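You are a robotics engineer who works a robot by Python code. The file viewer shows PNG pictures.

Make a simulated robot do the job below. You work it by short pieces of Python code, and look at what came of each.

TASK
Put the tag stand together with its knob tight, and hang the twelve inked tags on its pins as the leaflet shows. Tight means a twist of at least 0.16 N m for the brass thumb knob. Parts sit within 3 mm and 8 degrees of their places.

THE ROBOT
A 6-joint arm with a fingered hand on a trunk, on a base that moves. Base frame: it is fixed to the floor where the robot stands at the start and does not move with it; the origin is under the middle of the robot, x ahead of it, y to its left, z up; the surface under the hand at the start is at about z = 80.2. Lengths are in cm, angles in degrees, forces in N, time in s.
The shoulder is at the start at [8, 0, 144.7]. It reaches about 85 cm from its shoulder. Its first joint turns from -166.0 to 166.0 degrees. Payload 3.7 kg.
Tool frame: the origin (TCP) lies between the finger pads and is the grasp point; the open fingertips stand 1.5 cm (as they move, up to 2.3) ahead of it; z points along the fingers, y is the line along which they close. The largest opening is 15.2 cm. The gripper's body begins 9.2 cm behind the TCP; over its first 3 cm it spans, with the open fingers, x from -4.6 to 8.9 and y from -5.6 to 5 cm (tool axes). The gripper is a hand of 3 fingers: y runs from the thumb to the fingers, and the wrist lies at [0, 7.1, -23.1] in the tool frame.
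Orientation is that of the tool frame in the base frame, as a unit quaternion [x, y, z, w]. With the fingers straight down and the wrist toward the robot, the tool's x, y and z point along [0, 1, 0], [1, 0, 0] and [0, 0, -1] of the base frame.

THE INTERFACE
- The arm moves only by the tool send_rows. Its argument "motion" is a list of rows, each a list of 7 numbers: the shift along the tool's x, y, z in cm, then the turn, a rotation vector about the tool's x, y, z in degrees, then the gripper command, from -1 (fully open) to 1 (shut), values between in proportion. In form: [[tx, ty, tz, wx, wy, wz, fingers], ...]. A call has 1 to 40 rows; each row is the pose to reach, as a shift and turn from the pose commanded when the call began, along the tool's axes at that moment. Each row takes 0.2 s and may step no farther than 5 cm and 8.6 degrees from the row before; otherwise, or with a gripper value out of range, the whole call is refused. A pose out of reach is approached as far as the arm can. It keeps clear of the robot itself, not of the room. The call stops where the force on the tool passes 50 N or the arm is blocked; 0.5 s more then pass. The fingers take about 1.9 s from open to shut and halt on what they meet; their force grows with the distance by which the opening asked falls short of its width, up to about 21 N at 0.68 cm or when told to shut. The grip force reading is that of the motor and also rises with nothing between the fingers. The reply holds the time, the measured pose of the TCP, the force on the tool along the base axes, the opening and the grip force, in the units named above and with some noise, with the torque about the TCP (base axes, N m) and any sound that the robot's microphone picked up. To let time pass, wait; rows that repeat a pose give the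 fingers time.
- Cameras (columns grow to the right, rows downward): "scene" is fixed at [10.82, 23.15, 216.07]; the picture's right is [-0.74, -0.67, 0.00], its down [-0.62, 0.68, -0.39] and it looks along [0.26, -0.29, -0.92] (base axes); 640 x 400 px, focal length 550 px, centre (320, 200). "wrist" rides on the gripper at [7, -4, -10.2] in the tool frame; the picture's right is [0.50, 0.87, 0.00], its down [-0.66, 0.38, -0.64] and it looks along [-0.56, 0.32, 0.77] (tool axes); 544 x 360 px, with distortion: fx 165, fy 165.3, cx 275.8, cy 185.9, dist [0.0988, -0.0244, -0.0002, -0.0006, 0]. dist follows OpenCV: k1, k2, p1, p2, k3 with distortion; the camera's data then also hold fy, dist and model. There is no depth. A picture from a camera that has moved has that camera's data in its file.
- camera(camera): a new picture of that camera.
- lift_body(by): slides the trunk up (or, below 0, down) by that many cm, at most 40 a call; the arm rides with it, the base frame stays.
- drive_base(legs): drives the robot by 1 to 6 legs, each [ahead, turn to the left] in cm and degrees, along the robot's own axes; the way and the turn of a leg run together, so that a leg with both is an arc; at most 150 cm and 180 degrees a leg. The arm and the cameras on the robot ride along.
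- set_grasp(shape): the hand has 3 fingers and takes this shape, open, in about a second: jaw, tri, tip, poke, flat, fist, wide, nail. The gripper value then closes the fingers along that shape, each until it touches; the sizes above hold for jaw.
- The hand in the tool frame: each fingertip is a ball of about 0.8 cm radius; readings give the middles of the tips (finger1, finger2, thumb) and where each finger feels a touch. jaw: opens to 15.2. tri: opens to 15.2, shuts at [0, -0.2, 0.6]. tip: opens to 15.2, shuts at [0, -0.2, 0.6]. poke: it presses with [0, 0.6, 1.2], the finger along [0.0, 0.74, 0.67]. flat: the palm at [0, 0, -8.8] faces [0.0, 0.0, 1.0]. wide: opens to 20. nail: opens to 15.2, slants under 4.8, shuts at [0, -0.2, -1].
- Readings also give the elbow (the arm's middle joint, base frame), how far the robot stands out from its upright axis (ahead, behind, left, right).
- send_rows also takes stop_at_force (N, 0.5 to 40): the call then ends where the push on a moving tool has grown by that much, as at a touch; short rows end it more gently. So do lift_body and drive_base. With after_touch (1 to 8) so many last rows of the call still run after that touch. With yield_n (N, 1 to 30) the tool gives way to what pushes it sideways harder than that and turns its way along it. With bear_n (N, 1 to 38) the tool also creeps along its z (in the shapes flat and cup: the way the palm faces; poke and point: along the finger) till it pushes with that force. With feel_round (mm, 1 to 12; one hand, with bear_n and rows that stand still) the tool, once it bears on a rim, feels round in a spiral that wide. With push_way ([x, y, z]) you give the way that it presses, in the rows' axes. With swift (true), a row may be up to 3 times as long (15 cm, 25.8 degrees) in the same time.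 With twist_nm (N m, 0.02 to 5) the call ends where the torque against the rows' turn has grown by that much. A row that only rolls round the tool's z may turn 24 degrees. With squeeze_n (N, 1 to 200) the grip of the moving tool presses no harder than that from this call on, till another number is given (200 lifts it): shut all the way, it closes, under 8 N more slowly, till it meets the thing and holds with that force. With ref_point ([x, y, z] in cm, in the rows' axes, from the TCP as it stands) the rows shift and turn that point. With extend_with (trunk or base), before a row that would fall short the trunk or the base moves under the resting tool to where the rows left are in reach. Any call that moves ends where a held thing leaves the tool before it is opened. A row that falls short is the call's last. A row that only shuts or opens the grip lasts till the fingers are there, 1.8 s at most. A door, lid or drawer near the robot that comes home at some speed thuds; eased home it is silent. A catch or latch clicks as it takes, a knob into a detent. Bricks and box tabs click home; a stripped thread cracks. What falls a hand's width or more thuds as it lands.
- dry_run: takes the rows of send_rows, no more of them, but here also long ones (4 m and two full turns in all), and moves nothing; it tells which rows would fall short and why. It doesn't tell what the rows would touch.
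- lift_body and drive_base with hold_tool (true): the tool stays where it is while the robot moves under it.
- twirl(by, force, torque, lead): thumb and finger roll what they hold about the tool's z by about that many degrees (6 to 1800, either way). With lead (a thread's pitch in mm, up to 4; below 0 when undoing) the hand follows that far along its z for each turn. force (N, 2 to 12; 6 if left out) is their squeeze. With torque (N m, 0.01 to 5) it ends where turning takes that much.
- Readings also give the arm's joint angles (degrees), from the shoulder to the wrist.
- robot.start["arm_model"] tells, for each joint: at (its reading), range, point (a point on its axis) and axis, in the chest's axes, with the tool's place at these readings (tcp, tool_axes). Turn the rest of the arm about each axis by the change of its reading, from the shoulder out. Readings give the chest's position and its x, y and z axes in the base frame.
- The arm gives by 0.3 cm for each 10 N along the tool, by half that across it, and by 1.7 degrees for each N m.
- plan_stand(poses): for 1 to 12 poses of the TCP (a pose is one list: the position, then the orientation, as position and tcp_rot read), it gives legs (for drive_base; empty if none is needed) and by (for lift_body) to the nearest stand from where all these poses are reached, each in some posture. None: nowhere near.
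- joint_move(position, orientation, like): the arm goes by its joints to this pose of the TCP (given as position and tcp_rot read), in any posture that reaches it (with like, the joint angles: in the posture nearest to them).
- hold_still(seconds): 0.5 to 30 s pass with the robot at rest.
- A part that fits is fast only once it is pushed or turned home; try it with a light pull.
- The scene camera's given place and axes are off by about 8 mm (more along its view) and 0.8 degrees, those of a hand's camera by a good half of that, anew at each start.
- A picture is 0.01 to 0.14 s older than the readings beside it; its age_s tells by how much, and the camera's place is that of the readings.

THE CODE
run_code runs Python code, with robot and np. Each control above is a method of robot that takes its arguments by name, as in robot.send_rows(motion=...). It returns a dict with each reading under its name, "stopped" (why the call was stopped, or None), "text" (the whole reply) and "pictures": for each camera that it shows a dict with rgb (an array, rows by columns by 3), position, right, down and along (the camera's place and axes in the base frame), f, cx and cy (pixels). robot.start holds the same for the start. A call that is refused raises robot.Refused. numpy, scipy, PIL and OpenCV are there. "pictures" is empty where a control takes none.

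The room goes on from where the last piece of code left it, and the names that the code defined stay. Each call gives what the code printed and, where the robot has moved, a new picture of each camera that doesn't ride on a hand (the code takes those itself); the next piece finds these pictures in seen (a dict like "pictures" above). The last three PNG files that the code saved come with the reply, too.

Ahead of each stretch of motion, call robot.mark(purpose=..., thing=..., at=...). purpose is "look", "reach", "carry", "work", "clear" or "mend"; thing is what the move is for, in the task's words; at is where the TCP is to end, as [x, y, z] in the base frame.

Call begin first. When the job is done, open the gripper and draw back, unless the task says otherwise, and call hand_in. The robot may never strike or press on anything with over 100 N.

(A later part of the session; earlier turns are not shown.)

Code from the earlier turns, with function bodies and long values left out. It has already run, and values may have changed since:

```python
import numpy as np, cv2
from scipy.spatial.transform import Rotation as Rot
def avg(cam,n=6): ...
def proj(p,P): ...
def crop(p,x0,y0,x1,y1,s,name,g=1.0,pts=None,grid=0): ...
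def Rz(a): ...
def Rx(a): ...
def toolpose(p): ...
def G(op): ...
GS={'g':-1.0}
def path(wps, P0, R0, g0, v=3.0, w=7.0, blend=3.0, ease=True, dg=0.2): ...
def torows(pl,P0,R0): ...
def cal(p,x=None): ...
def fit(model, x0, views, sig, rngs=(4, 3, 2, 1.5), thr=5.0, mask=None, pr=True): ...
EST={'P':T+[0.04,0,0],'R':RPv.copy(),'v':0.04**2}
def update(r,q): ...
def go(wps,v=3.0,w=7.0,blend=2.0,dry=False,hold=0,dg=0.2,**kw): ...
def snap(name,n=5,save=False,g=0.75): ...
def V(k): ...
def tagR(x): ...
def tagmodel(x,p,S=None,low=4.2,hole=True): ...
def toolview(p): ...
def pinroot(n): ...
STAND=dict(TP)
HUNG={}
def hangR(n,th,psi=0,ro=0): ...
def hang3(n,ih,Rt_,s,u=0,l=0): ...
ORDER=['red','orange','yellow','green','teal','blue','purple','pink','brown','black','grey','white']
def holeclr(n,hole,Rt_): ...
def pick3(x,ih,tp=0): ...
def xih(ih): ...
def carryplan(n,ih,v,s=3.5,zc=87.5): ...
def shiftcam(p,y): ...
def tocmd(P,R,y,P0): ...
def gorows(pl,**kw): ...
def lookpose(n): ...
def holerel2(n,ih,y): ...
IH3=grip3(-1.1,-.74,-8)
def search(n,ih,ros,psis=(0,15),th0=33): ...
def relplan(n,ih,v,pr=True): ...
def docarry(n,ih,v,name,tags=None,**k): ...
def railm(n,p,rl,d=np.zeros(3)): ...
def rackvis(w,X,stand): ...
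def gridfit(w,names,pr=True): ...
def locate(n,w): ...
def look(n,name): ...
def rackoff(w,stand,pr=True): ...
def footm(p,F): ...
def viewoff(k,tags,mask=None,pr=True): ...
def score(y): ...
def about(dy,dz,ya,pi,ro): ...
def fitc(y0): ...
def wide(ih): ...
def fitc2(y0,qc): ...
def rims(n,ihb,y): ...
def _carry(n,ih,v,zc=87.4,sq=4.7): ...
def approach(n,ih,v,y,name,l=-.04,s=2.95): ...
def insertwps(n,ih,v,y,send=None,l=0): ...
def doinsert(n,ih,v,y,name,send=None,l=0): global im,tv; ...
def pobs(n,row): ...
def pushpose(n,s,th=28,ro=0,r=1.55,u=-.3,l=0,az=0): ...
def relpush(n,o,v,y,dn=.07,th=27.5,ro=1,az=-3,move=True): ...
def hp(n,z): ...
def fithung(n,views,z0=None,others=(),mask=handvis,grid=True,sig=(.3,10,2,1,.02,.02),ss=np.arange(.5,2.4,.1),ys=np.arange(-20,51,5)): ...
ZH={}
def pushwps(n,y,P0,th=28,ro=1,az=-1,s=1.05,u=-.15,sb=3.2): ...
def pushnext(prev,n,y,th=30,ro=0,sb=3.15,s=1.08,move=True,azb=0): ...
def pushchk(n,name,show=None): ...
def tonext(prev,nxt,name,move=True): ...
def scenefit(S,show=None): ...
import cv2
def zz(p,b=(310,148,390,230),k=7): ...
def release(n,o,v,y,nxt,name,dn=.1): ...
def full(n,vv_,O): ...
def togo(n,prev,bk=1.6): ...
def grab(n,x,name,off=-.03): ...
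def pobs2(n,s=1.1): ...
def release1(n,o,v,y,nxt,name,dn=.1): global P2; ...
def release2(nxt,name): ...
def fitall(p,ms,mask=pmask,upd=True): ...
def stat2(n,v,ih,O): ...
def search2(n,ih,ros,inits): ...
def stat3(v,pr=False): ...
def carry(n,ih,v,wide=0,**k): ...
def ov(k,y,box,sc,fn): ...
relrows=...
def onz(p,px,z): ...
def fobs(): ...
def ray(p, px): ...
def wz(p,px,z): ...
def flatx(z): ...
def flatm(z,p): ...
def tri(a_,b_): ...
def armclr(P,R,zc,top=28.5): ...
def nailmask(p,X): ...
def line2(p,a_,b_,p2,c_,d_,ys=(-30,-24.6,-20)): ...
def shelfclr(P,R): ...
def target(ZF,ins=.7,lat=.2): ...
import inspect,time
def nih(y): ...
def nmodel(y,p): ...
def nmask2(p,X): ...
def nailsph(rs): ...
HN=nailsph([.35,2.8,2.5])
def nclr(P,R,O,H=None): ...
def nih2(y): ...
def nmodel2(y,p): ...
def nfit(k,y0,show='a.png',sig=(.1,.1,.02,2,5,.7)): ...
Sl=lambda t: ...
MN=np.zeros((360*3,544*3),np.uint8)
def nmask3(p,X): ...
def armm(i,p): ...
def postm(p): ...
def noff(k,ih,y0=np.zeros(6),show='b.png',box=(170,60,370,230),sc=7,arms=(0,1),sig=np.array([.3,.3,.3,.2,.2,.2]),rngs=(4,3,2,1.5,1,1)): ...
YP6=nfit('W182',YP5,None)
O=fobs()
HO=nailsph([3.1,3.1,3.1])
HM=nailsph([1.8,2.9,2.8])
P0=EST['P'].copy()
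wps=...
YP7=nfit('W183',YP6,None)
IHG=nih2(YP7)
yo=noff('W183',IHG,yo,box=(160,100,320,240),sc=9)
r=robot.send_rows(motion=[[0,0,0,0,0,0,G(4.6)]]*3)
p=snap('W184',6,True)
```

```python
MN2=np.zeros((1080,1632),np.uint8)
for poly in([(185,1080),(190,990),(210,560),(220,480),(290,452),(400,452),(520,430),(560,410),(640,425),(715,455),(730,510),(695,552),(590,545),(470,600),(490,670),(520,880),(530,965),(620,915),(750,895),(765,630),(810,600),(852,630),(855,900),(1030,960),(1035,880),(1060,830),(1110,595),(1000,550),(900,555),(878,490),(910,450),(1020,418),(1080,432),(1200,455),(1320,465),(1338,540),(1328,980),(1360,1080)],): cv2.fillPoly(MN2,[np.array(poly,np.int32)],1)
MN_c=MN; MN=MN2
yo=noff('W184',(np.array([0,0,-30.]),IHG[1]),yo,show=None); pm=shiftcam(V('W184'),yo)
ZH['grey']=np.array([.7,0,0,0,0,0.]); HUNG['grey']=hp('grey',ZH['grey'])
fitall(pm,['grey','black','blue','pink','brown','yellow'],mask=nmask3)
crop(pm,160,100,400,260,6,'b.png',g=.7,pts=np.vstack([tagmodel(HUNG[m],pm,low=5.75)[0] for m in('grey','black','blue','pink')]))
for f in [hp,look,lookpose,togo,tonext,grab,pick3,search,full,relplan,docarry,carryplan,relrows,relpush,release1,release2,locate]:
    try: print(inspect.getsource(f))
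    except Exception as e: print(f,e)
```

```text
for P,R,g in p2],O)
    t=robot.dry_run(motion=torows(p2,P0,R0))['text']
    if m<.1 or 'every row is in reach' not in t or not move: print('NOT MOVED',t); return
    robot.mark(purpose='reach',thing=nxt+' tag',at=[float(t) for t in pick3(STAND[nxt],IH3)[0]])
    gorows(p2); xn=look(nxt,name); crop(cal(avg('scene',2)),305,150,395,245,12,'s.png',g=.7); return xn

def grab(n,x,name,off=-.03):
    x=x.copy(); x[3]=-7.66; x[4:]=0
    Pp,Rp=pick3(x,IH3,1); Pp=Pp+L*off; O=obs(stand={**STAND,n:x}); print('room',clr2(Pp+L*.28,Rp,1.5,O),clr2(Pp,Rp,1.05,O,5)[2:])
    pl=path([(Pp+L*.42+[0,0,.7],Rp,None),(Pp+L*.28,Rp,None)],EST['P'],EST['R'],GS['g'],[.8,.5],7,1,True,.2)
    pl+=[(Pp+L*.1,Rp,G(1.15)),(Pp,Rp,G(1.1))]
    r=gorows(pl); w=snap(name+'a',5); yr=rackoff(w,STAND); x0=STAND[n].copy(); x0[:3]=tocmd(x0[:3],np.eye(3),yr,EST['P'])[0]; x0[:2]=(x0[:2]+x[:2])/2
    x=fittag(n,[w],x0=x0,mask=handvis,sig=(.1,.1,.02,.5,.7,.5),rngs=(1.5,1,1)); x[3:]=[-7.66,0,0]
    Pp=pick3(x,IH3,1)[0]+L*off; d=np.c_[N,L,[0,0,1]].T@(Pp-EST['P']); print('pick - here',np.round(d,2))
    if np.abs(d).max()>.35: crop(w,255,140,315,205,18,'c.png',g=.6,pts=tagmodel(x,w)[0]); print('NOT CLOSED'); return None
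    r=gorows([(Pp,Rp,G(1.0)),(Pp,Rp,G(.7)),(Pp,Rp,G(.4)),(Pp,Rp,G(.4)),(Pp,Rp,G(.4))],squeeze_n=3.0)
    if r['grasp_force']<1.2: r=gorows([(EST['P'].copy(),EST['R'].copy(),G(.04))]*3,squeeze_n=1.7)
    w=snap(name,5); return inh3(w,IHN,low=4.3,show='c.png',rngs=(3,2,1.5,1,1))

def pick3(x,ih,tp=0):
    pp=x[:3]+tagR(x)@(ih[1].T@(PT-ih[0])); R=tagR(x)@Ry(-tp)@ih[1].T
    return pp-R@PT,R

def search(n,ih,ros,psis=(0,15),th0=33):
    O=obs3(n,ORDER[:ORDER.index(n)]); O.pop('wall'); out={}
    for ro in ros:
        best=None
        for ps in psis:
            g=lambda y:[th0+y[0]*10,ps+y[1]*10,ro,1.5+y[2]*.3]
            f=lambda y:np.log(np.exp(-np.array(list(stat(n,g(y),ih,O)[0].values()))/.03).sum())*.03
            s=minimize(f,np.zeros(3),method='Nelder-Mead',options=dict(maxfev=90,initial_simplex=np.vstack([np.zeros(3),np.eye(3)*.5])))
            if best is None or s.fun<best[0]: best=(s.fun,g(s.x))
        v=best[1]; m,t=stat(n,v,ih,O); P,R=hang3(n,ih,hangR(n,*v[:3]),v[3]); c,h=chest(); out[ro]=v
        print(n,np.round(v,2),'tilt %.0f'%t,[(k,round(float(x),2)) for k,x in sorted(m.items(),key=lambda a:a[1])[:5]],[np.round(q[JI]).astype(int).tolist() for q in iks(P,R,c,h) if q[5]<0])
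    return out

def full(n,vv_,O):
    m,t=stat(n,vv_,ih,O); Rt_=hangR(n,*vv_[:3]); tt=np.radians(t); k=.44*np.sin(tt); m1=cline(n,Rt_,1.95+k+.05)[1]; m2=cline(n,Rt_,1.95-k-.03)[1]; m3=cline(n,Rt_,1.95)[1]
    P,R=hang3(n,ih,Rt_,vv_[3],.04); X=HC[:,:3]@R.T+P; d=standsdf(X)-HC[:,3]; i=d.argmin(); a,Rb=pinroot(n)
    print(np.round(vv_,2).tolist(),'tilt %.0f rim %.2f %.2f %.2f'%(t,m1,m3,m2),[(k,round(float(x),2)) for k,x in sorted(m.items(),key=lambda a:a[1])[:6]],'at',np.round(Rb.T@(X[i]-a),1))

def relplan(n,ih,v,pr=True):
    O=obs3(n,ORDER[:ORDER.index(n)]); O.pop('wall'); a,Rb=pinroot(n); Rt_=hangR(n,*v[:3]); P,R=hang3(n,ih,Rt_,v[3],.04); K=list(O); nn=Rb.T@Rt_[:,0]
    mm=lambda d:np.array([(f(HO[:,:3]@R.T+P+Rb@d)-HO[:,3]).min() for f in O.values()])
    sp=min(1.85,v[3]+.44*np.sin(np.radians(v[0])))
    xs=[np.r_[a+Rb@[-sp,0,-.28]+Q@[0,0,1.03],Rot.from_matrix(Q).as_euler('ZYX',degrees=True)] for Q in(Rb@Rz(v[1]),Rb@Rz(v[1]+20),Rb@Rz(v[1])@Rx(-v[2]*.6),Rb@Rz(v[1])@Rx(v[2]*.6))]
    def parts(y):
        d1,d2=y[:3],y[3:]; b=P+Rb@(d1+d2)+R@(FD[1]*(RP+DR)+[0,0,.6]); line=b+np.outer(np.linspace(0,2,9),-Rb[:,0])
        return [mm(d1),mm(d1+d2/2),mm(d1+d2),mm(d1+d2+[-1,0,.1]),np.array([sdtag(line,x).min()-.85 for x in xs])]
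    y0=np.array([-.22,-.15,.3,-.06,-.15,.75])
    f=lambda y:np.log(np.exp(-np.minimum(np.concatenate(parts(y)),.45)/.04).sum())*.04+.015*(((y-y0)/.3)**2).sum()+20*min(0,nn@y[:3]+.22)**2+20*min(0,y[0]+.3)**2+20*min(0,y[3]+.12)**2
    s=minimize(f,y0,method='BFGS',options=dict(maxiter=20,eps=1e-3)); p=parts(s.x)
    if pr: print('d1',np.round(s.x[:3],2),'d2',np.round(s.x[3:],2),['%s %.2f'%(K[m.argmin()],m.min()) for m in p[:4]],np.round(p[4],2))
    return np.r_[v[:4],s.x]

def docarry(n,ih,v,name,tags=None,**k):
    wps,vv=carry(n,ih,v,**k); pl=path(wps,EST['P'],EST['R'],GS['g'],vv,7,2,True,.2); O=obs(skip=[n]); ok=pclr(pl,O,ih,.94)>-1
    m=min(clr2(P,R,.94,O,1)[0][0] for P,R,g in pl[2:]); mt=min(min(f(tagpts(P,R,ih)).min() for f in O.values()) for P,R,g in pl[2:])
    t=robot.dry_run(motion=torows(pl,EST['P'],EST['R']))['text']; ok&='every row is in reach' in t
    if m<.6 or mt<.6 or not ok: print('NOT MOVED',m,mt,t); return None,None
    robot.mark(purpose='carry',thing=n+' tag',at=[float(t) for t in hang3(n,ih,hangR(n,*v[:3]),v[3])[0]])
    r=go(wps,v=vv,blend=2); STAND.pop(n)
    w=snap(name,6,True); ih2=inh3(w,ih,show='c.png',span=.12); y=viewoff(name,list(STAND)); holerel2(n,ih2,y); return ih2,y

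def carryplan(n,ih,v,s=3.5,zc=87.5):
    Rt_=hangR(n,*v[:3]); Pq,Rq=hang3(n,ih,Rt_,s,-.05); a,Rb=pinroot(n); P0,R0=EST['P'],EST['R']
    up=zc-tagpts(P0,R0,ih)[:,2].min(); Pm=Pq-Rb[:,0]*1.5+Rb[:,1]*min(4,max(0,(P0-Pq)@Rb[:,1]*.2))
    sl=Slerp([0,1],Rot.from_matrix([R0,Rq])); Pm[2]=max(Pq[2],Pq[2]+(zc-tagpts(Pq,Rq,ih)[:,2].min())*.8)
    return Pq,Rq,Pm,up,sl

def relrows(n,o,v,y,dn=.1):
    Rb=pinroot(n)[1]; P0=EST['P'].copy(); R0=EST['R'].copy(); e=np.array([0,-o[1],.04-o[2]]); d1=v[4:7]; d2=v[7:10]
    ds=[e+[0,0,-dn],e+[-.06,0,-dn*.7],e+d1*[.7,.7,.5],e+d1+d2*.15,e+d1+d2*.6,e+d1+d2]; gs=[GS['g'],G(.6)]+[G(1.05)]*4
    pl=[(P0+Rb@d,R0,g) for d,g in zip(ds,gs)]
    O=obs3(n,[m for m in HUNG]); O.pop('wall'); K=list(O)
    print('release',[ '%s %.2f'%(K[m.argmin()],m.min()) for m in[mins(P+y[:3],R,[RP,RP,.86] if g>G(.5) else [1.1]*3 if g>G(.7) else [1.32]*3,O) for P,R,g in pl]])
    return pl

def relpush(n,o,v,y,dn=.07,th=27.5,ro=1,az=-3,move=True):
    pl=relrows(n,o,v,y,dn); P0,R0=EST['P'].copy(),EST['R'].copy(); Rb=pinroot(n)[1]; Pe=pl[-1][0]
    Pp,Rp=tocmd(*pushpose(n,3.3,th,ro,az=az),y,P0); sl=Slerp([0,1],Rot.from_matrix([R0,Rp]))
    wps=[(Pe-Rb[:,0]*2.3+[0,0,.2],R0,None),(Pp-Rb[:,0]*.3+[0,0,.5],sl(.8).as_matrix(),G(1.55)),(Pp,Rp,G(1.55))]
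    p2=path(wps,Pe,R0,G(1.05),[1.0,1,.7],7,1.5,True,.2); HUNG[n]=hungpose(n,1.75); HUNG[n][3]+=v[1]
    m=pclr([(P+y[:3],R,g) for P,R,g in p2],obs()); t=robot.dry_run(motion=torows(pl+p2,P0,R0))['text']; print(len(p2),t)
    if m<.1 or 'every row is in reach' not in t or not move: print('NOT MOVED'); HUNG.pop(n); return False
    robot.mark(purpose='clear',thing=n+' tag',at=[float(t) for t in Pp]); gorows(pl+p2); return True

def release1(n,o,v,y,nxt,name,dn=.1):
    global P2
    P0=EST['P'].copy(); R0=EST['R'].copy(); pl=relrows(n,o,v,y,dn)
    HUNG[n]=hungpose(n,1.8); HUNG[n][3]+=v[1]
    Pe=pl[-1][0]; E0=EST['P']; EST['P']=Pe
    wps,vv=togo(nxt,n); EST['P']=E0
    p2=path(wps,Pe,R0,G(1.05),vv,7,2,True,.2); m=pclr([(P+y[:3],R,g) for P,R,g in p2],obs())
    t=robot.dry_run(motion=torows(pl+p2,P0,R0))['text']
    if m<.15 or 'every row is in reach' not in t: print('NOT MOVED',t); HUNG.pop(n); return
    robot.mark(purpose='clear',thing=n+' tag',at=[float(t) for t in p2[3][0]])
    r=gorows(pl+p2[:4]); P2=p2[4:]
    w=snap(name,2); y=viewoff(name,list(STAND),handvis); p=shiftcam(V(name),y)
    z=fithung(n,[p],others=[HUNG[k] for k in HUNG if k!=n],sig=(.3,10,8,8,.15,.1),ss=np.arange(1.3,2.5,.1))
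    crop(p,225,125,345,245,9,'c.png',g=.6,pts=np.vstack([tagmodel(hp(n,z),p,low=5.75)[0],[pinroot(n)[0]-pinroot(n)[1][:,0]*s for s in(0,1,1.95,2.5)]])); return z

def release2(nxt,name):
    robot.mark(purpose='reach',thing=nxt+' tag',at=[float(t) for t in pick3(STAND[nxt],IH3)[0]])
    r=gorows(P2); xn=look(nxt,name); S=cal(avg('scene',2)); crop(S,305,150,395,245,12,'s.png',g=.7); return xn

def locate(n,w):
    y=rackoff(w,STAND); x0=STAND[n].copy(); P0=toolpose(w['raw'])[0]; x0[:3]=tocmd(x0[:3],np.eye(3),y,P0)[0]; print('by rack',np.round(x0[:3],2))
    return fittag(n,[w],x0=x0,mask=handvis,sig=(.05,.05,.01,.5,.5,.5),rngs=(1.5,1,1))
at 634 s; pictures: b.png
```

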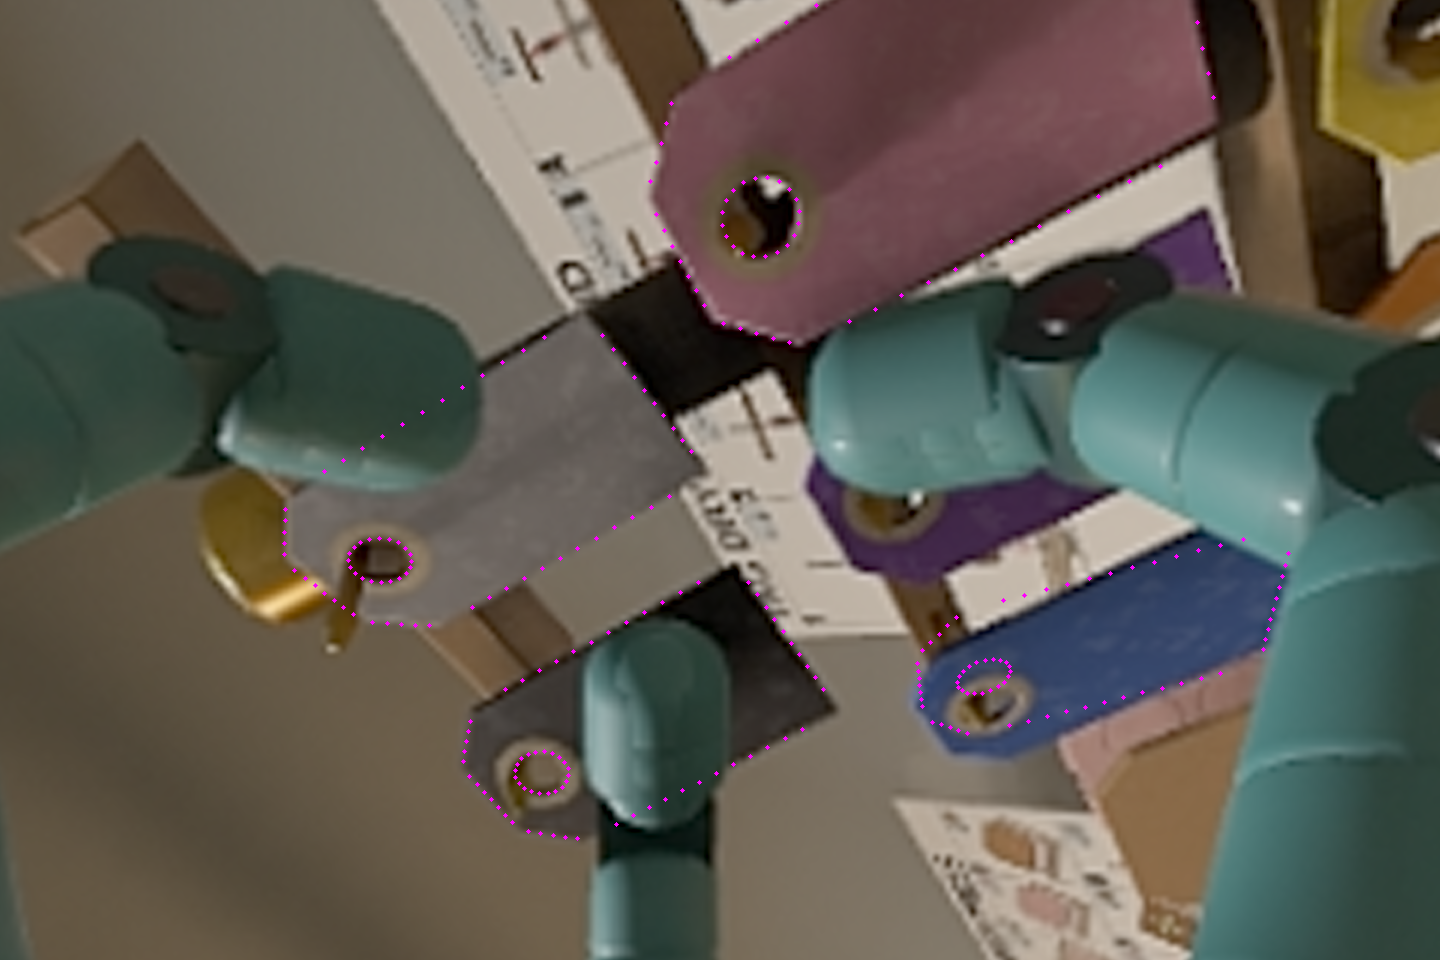

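```python
ZH['blue']=np.array([1.9,3,0,0,0,0.]); fitall(pm,['blue'],mask=nmask3)
for m in ORDER:
    if m in ZH: print(m,np.round(ZH[m],2))
print(STAND,xih(IH3))
```

```text
blue fit [ 2.157 -1.537 -2.306 -1.466 -0.03  -0.036] n [50] med 0.22 inl 0.7
red [ 1.02  6.61  0.57 -5.58  0.22 -0.07]
orange [ 1.12  1.29  1.78  3.94  0.08 -0.02]
yellow [ 1.38 -0.27  1.45  5.32 -0.15 -0.17]
green [ 1.17 -0.48  2.87 -1.8  -0.02  0.03]
teal [ 1.67 -1.8  -0.44  3.61 -0.08 -0.06]
blue [ 2.16 -1.54 -2.31 -1.47 -0.03 -0.04]
purple [ 1.87  4.7   1.11 -2.69  0.08 -0.05]
pink [ 1.78  6.59  2.3  -0.32  0.02 -0.03]
brown [ 1.57  5.76 -1.17 -2.57  0.11 -0.05]
black [ 1.68 11.75  0.26 -4.57  0.12 -0.13]
grey [ 0.71 -4.1  -1.21 -3.36  0.06 -0.12]
{'white': array([48.76,  9.38, 86.85, -7.66,  0.  ,  0.  ])} [ 0.          1.48630678 -0.36588878  0.          0.          8.        ]
at 634 s; pictures: none, as the robot has not moved
```

```python
p=snap('W185',10); pm=shiftcam(V('W185'),yo)
pp=lambda m:[pinroot(m)[0]-pinroot(m)[1][:,0]*s for s in(0,1,1.95,2.5)]
crop(pm,285,170,355,235,20,'b.png',g=.55,pts=pp('blue')+pp('purple'))
p1=shiftcam(V('W181'),np.array([-0.01,0.07,0.11,0.37,0.03,0.09])); crop(p1,295,180,355,235,20,'c.png',g=.55,pts=pp('blue')+pp('purple'))
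crop(cal(avg('scene',6)),305,150,395,245,12,'s.png',g=.7)
```

```text
at 634 s; pictures: b.png, c.png, s.png
```

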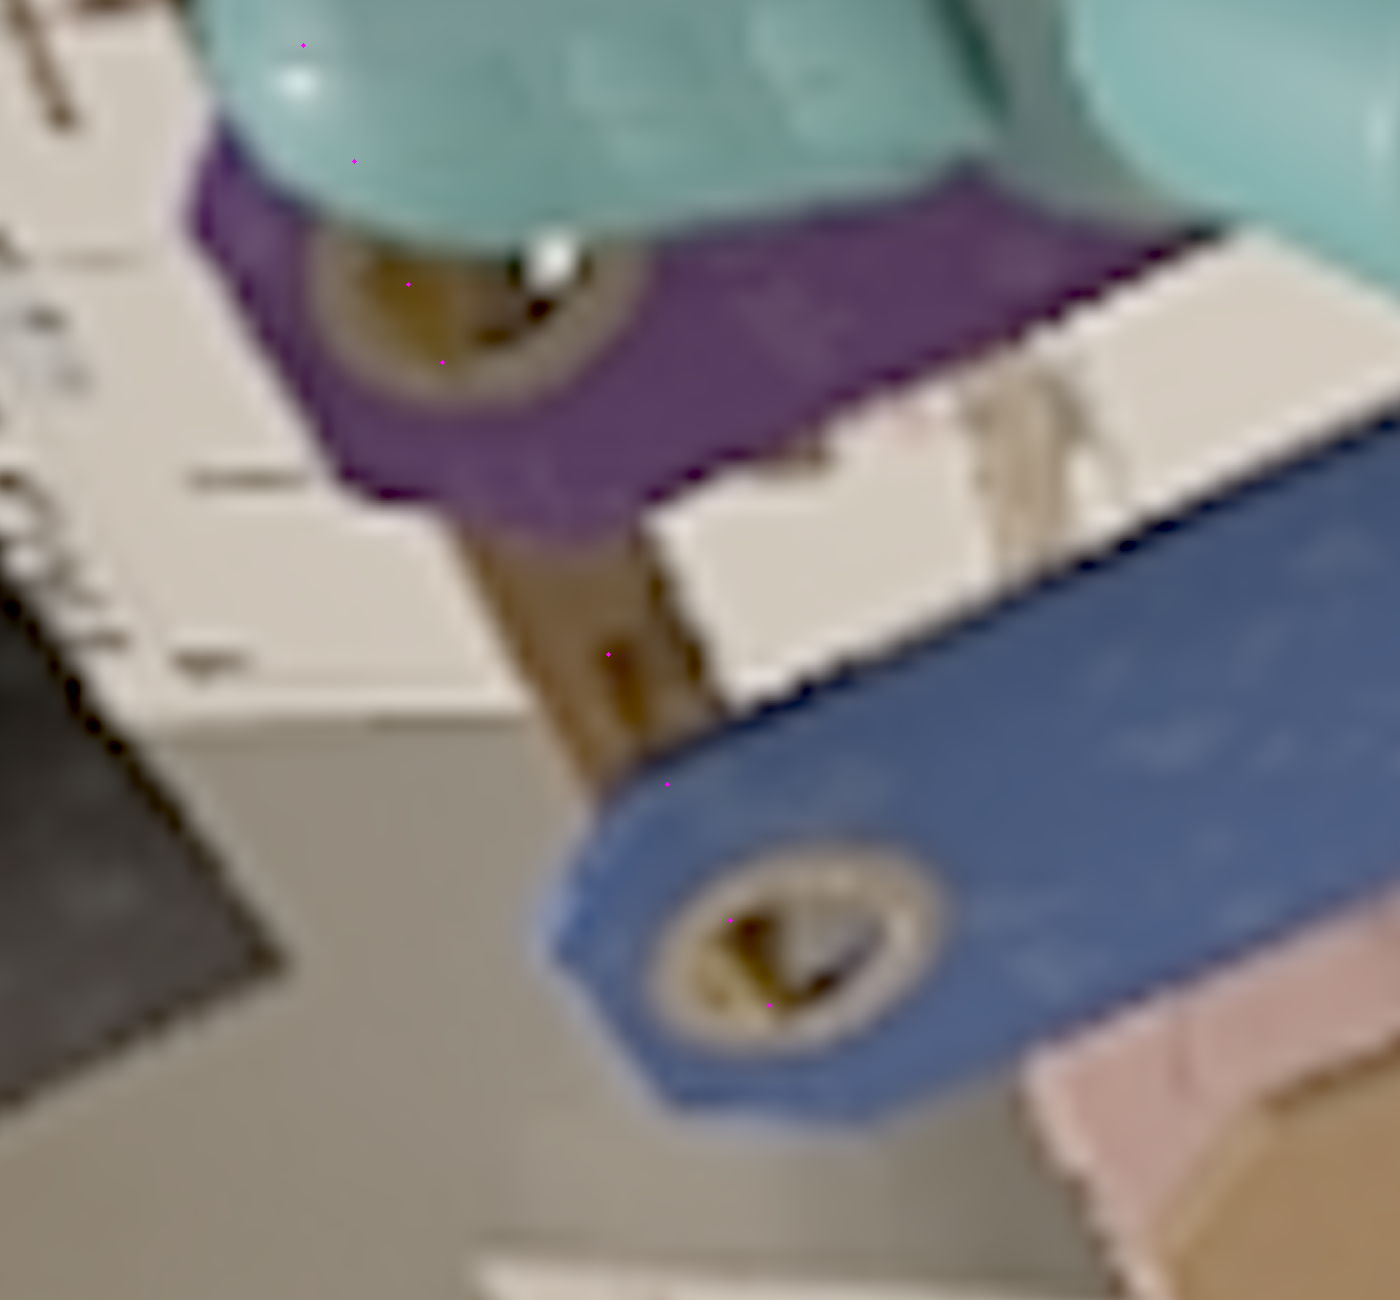

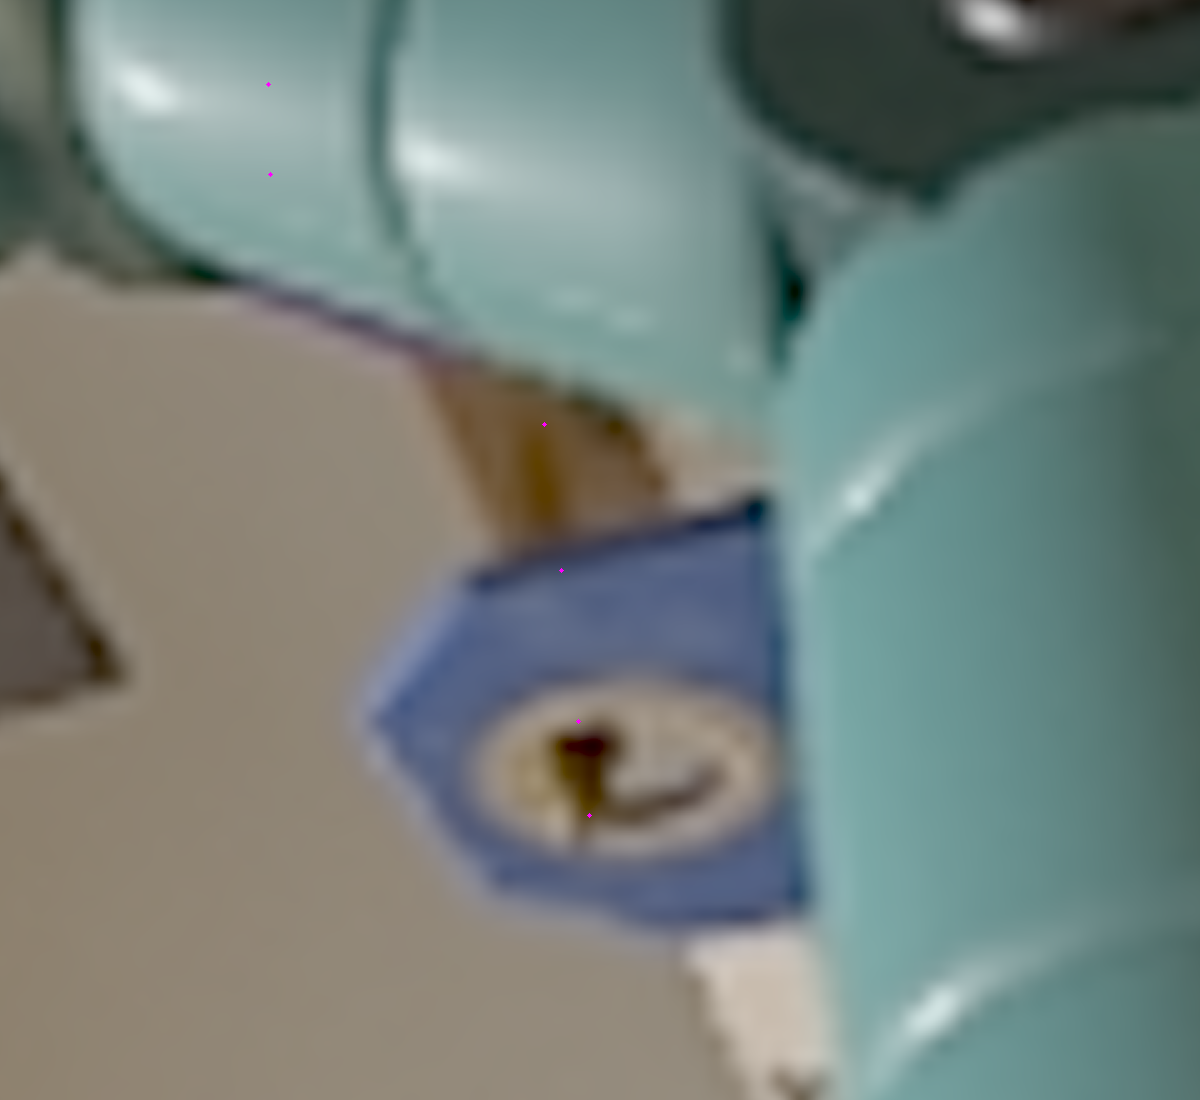

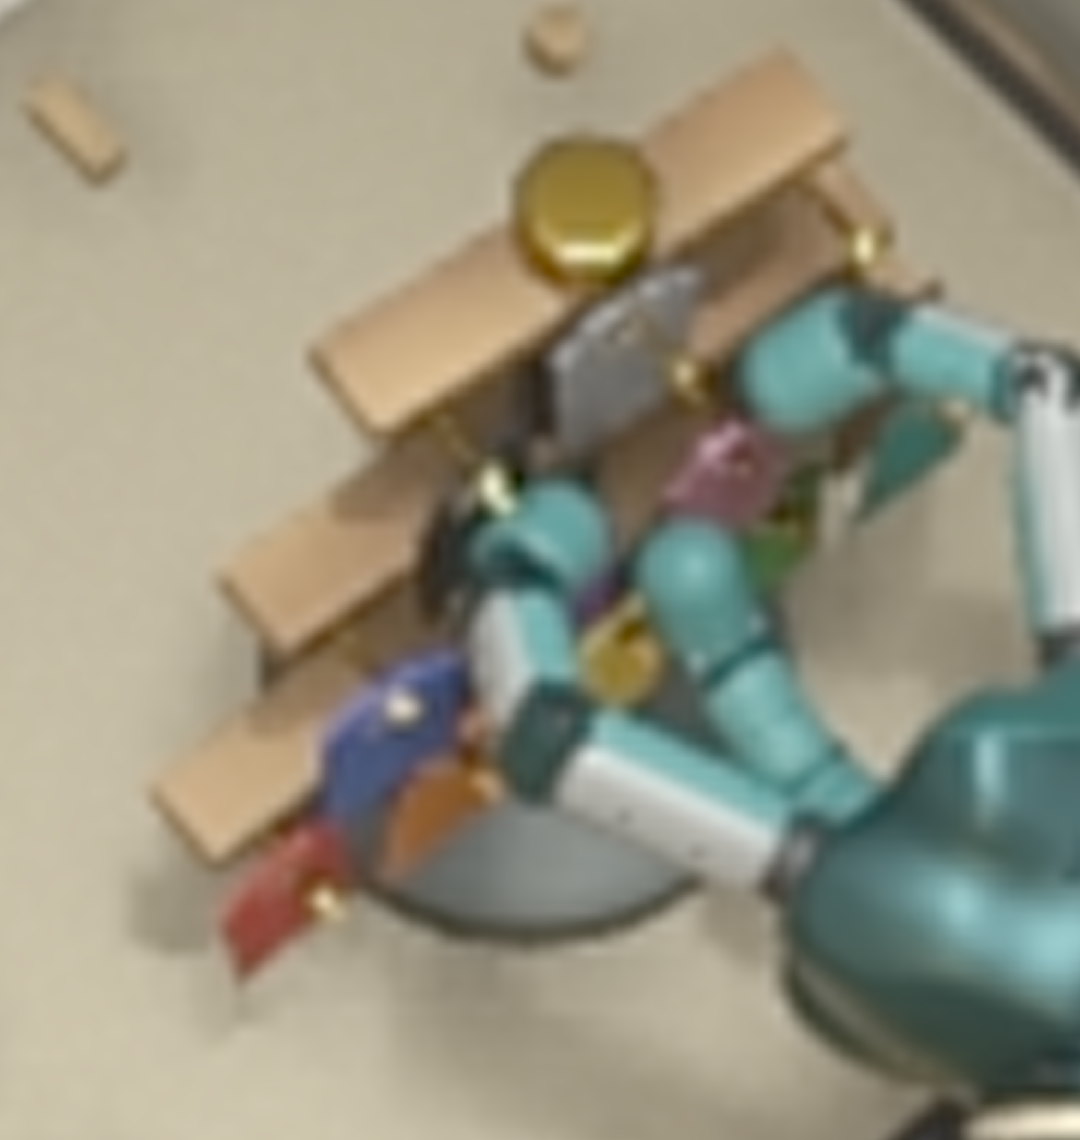

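```python
tv=toolview(V('W185')); P,R=EST['P'],EST['R']; xg=HUNG['grey']; Pt=R.T@(xg[:3]-P-yo[:3]); Qt=R.T@tagR(xg)
def gm(y,p): return tagmodel(np.r_[Pt+y[:3],Rot.from_matrix(Qt@Rot.from_rotvec(np.radians(y[3:])).as_matrix()).as_euler('ZYX',degrees=True)],p,low=5.75)
def gmask(p,X): return nmask3(p,X)&~((proj(p,X)[:,0]<221)&(proj(p,X)[:,1]>192))
y_=fit(gm,np.zeros(6),[tv],[.3,.3,.3,3,3,5],rngs=(1.5,1,1),mask=gmask)
ihg=(Pt+y_[:3],Qt@Rot.from_rotvec(np.radians(y_[3:])).as_matrix()); holerel2('grey',ihg,yo); print(Rot.from_matrix(pinroot('grey')[1].T@R@ihg[1]).as_euler('ZYX',degrees=True))
O=fobs(); ZH['blue'][0]=1.88; HUNG['blue']=hp('blue',ZH['blue'])
def repinch(xg,a,lev=4.5,deep=.15,yaw=None):
    Q=tagR(xg); Rb=pinroot('grey')[1]; ih=nih2([-1.36,-.72,-.22,-147,-a,0]); Rq=Rb@Rz(-2 if yaw is None else yaw)@Rx(-2)
    R=Rq@ih[1].T; return xg[:3]+Q@[deep,0,-lev]-R@[-1.36,-.72,-.22],R
for a in(8,14,20):
  for lev in(4.3,5.0):
    P,R=repinch(xg,a,lev); print(a,lev,np.round(P,2),np.round(R[:,2],2),[ (k,v) for k,v in nclr(P,R,O,HO)[:6] if k!='grey'],[ (k,v) for k,v in nclr(P,R,O,HM)[:4] if k!='grey'])
```

```text
fit [ 0.004  0.012 -0.021 -0.17  -0.076 -0.185] n [49] med 0.08 inl 0.92
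hole s,left,up [ 0.72  0.03 -0.4 ]
[-4.27869522 -1.2984349  -3.53105831]
8 4.3 [ 39.72 -22.39  99.04] [ 0.96 -0.26 -0.14] [('black', (-1.1, 1)), ('pink', (-0.74, 0)), ('purple', (0.29, 0)), ('pins', (0.49, 2)), ('stand', (1.21, 0))] [('black', (-1.1, 1)), ('pink', (-0.67, 0)), ('purple', (0.23, 0))]
8 5.0 [ 39.72 -22.44  98.34] [ 0.96 -0.26 -0.14] [('black', (-1.1, 1)), ('pink', (-0.79, 0)), ('purple', (0.3, 0)), ('pins', (1.14, 2)), ('stand', (1.21, 0))] [('black', (-1.1, 1)), ('pink', (-0.72, 0)), ('purple', (0.23, 0))]
14 4.3 [ 39.56 -22.35  99.05] [ 0.94 -0.26 -0.24] [('black', (-1.05, 1)), ('pink', (-0.41, 0)), ('pins', (0.23, 2)), ('purple', (0.43, 0)), ('stand', (1.1, 2))] [('black', (-1.1, 1)), ('pink', (-0.33, 0)), ('pins', (0.3, 2))]
14 5.0 [ 39.56 -22.39  98.35] [ 0.94 -0.26 -0.24] [('black', (-1.04, 1)), ('pink', (-0.46, 0)), ('purple', (0.43, 0)), ('pins', (0.82, 2)), ('stand', (1.49, 1))] [('black', (-1.1, 1)), ('pink', (-0.57, 0)), ('purple', (0.3, 0))]
20 4.3 [ 39.41 -22.31  99.07] [ 0.9  -0.25 -0.34] [('black', (-1.06, 1)), ('pins', (-0.02, 2)), ('pink', (0.03, 0)), ('purple', (0.68, 0)), ('stand', (0.9, 2))] [('black', (-0.99, 1)), ('pins', (-0.03, 2)), ('pink', (0.04, 0))]
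20 5.0 [ 39.41 -22.35  98.37] [ 0.9  -0.25 -0.34] [('black', (-1.06, 1)), ('pink', (-0.02, 0)), ('pins', (0.51, 2)), ('purple', (0.68, 0)), ('stand', (1.38, 2))] [('black', (-0.99, 1)), ('pink', (-0.29, 0)), ('purple', (0.43, 0))]
at 634 s; pictures: none, as the robot has not moved
```

```python
PV=np.array([-1.32,-.76,-.22])
def repinch(xg,a,lev=4.7,deep=.15):
    Q=tagR(xg); Rb=pinroot('grey')[1]; ih=nih2([*PV,-150,-a,0]); Rq=Rb@Rz(-2)@Rx(-2); R=Rq@ih[1].T; return xg[:3]+Q@[deep,0,-lev]-R@PV,R
P0=EST['P'].copy(); Pq,Rq=tocmd(*repinch(xg,20),yo,P0); Rb=pinroot('grey')[1]
wps=[(Pq-Rb[:,0]*1.1+[0,0,.1],Rq,None),(Pq,Rq,None)]; pl=path(wps,P0,EST['R'],GS['g'],[.6,.3],4,1,True,.2)
for P,R,g in pl: print(np.round(P,2),nclr(P+yo[:3],R,O,HO)[:4])
t=robot.dry_run(motion=torows(pl,P0,EST['R']))['text']; print(t)
if t.startswith('every'):
    robot.mark(purpose='mend',thing='grey tag',at=[float(x) for x in Pq]); r=gorows(pl,stop_at_force=2.5)
    p=snap('W186',6,True); crop(p,160,100,320,240,9,'b.png',g=.7)
```

```text
[ 38.42 -21.79  99.22] [('black', (0.19, 1)), ('pink', (0.63, 0)), ('pins', (0.83, 2)), ('purple', (0.91, 0))]
[ 38.4  -21.86  99.05] [('black', (-0.03, 1)), ('pink', (0.81, 0)), ('pins', (0.88, 2)), ('purple', (1.11, 0))]
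[ 38.38 -21.93  98.88] [('black', (-0.26, 1)), ('pins', (0.89, 2)), ('pink', (0.99, 0)), ('grey', (1.09, 2))]
[ 38.43 -22.    98.74] [('black', (-0.5, 1)), ('pins', (0.88, 2)), ('grey', (1.01, 2)), ('pink', (1.04, 0))]
[ 38.71 -22.07  98.71] [('black', (-0.79, 1)), ('pins', (0.76, 2)), ('pink', (0.78, 0)), ('grey', (0.79, 2))]
[ 39.   -22.13  98.68] [('black', (-1.08, 1)), ('pink', (0.49, 0)), ('grey', (0.58, 2)), ('pins', (0.66, 2))]
[ 39.29 -22.2   98.65] [('black', (-1.0, 1)), ('pink', (0.22, 0)), ('grey', (0.42, 2)), ('pins', (0.55, 2))]
[ 39.43 -22.23  98.64] [('black', (-1.12, 1)), ('pink', (0.08, 0)), ('grey', (0.35, 2)), ('purple', (0.47, 0))]
every row is in reach
fingertips at the last pose, as now bent (base frame): [[37.5, -21.9, 96.2], [39.8, -19.4, 100.4], [38.3, -24.7, 100.6]]
stopped None | P [ 39.42 -22.26  98.65] inn [-0.03 -0.08  0.04] [-0.25  0.06 -0.  ] F [0.4, 0.6, 0.1] M [0.03, -0.02, -0.04] op 4.77 gf 0.1 q [106, 32, 125, 13, -65, -132] chest [-3.69, 14.21, 107.05]
   fingertips: [[2.68, 1.51, -1.03], [-2.79, 1.6, -1.07], [0.05, -3.13, -1.05]]
at 636 s; pictures: scene, W186.png, b.png
```

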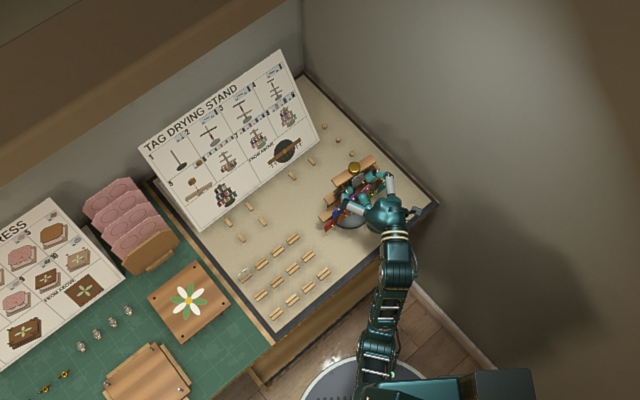

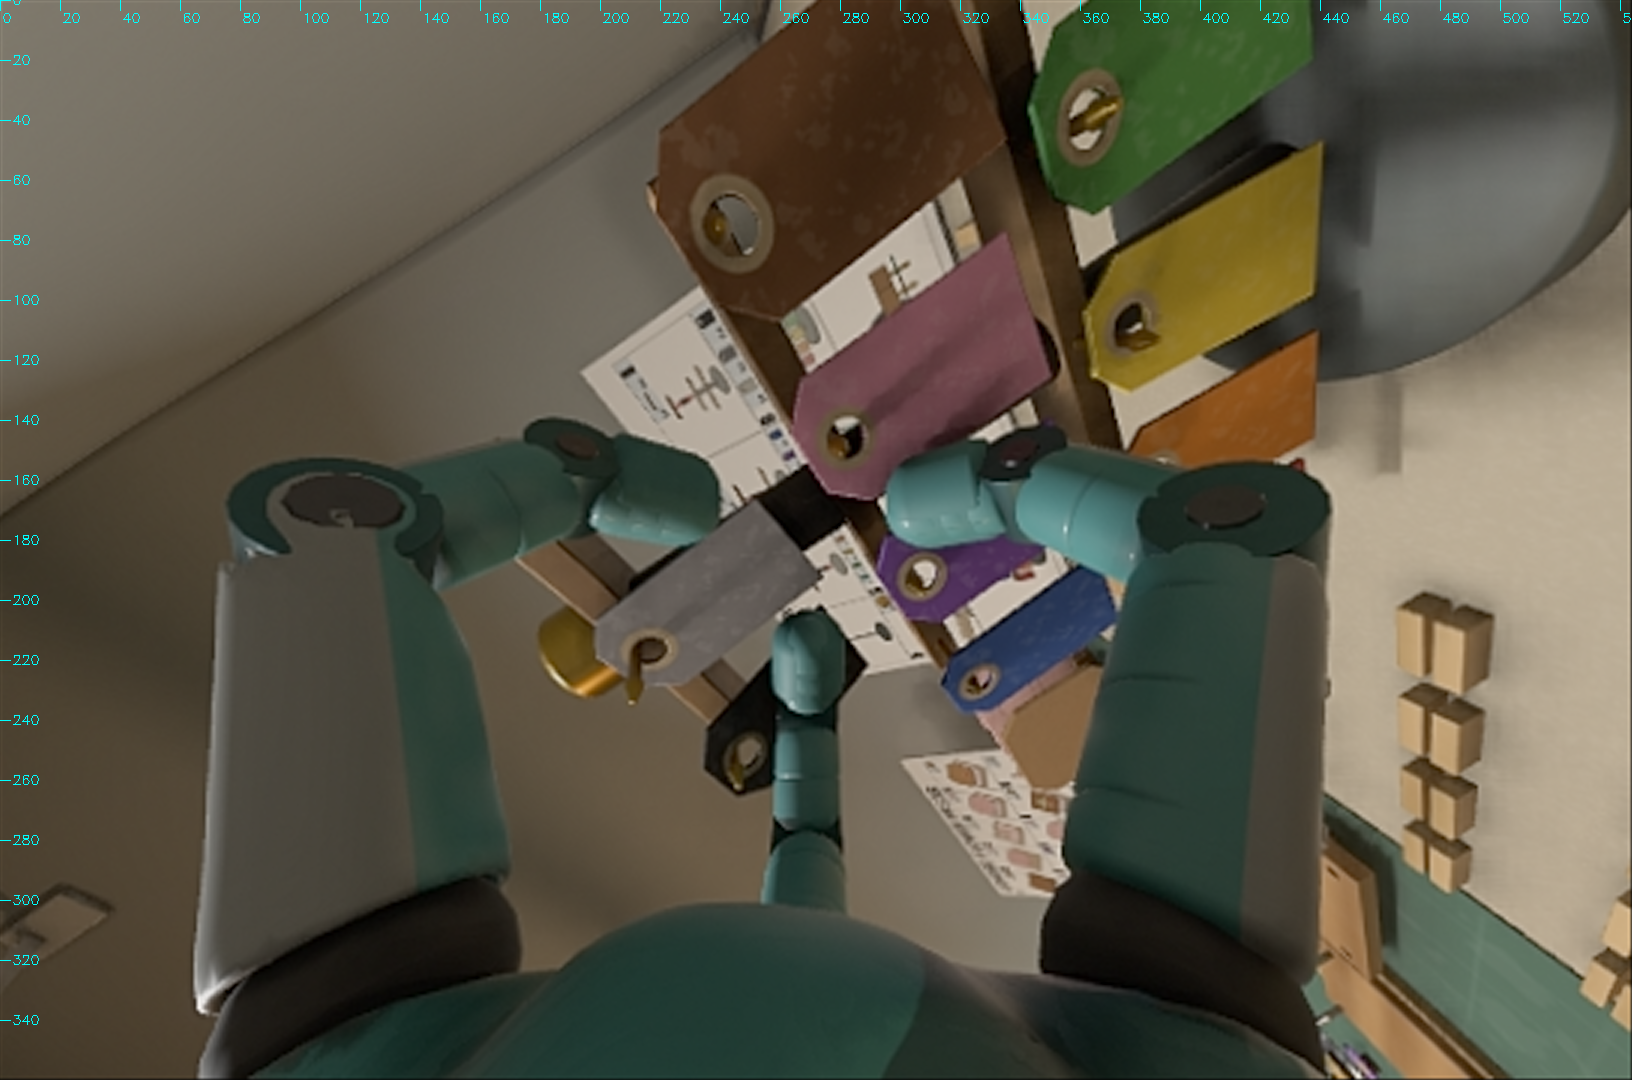

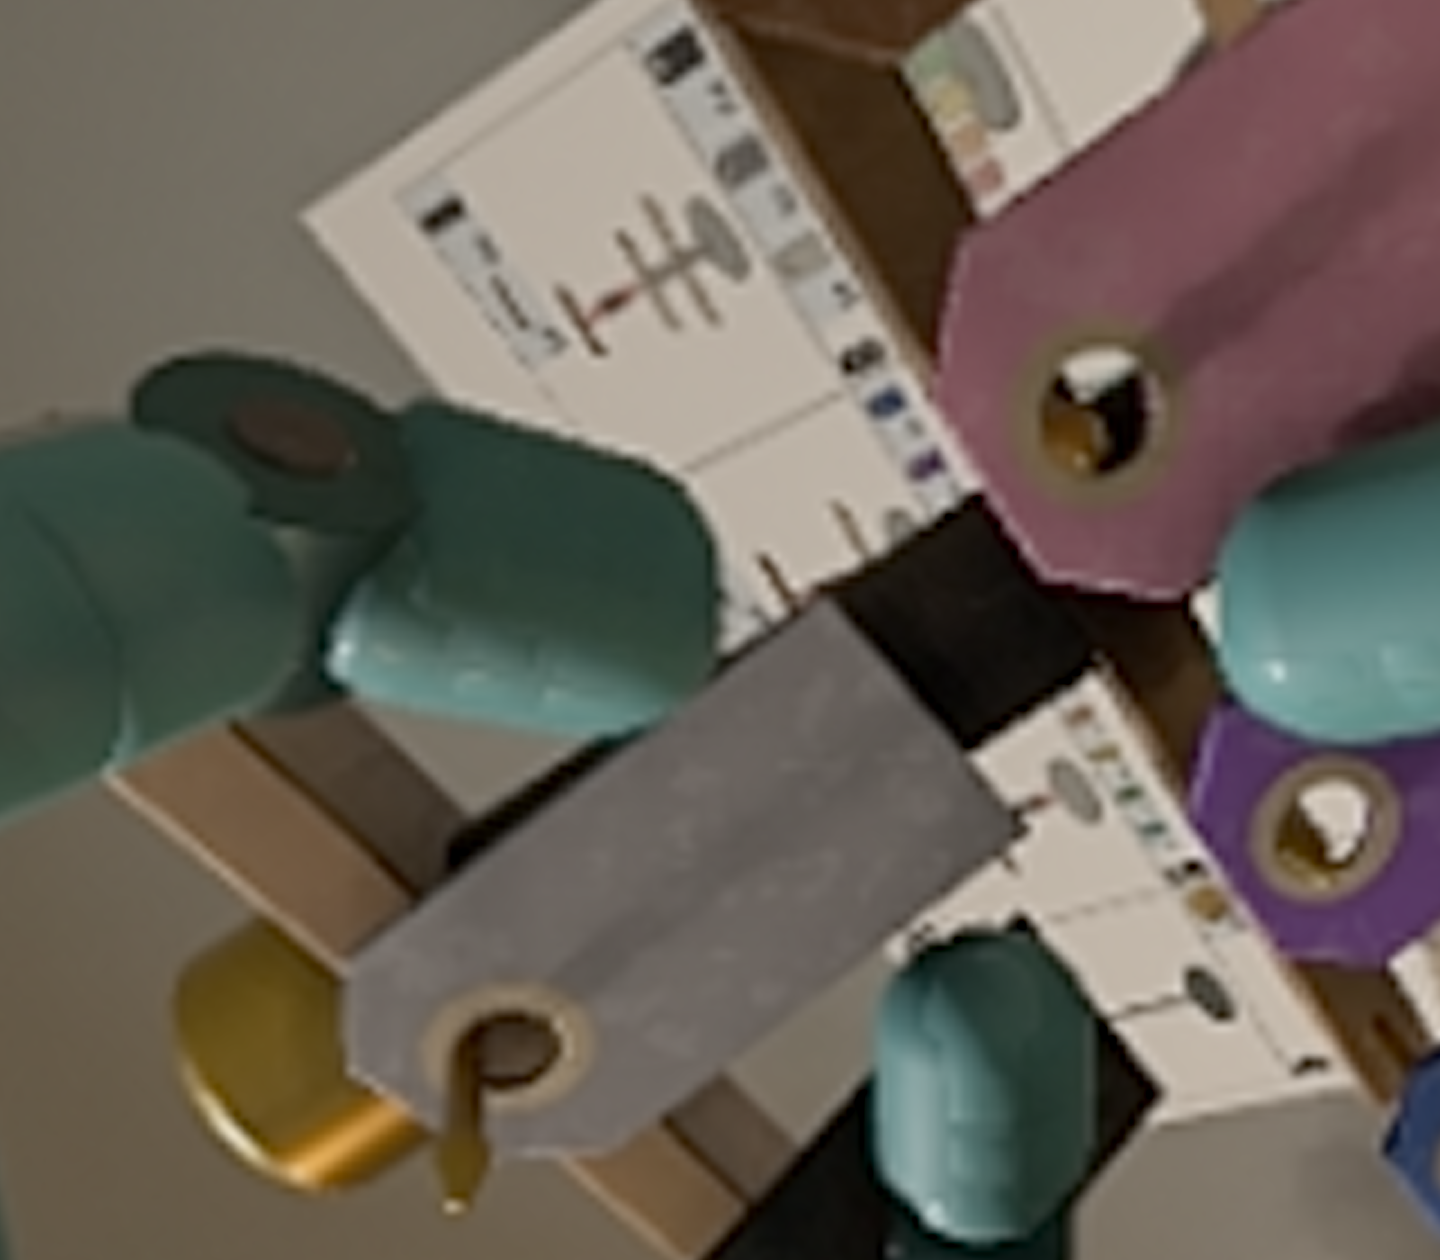

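```python
def greyrel(k,yo,show='c.png'):
    global Pt,Qt
    tv=toolview(V(k)); P,R=toolpose(V(k)['raw']); xg=HUNG['grey']; Pt=R.T@(xg[:3]-P-yo[:3]); Qt=R.T@tagR(xg)
    y_=fit(gm,np.zeros(6),[tv],[.3,.3,.3,3,3,5],rngs=(3,2,1.5,1,1),mask=nmask3)
    ih=(Pt+y_[:3],Qt@Rot.from_rotvec(np.radians(y_[3:])).as_matrix()); holerel2('grey',ih,yo); print('yaw,tilt,roll',np.round(Rot.from_matrix(pinroot('grey')[1].T@R@ih[1]).as_euler('ZYX',degrees=True),1))
    if show: crop(tv,170,140,300,250,10,show,g=.7,pts=gm(y_,tv)[0])
    return ih
yo=noff('W186',(np.array([0,0,-30.]),IHG[1]),yo,show='b.png',box=(160,20,400,280),sc=5)
ihg=greyrel('W186',yo)
print('nail corners on tag',[np.round((np.array(t)-ihg[0])@ihg[1],2) for t in ([-2.2,.7,-.2],[-.5,-2.05,-.2],PV)])
pm=shiftcam(V('W186'),yo); fitall(pm,['grey'],mask=nmask3)
```

```text
W186 true-EST [ 0.05  0.02  0.05 -0.14  0.02  0.05] n 106 med 0.22 sd [0.02 0.01 0.01]
fit [ 0.008  0.012  0.017 -0.903  1.059 -0.792] n [68] med 0.18 inl 0.82
hole s,left,up [ 0.71  0.03 -0.41]
yaw,tilt,roll [-5.  -0.2 -4.3]
nail corners on tag [array([ 0.2 ,  1.74, -4.57]), array([ 0.33, -1.48, -4.77]), array([ 0.26,  0.04, -4.65])]
grey fit [ 0.711 -4.937 -0.24  -4.377  0.067 -0.132] n [68] med 0.17 inl 0.81
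at 636 s; pictures: b.png, c.png
```

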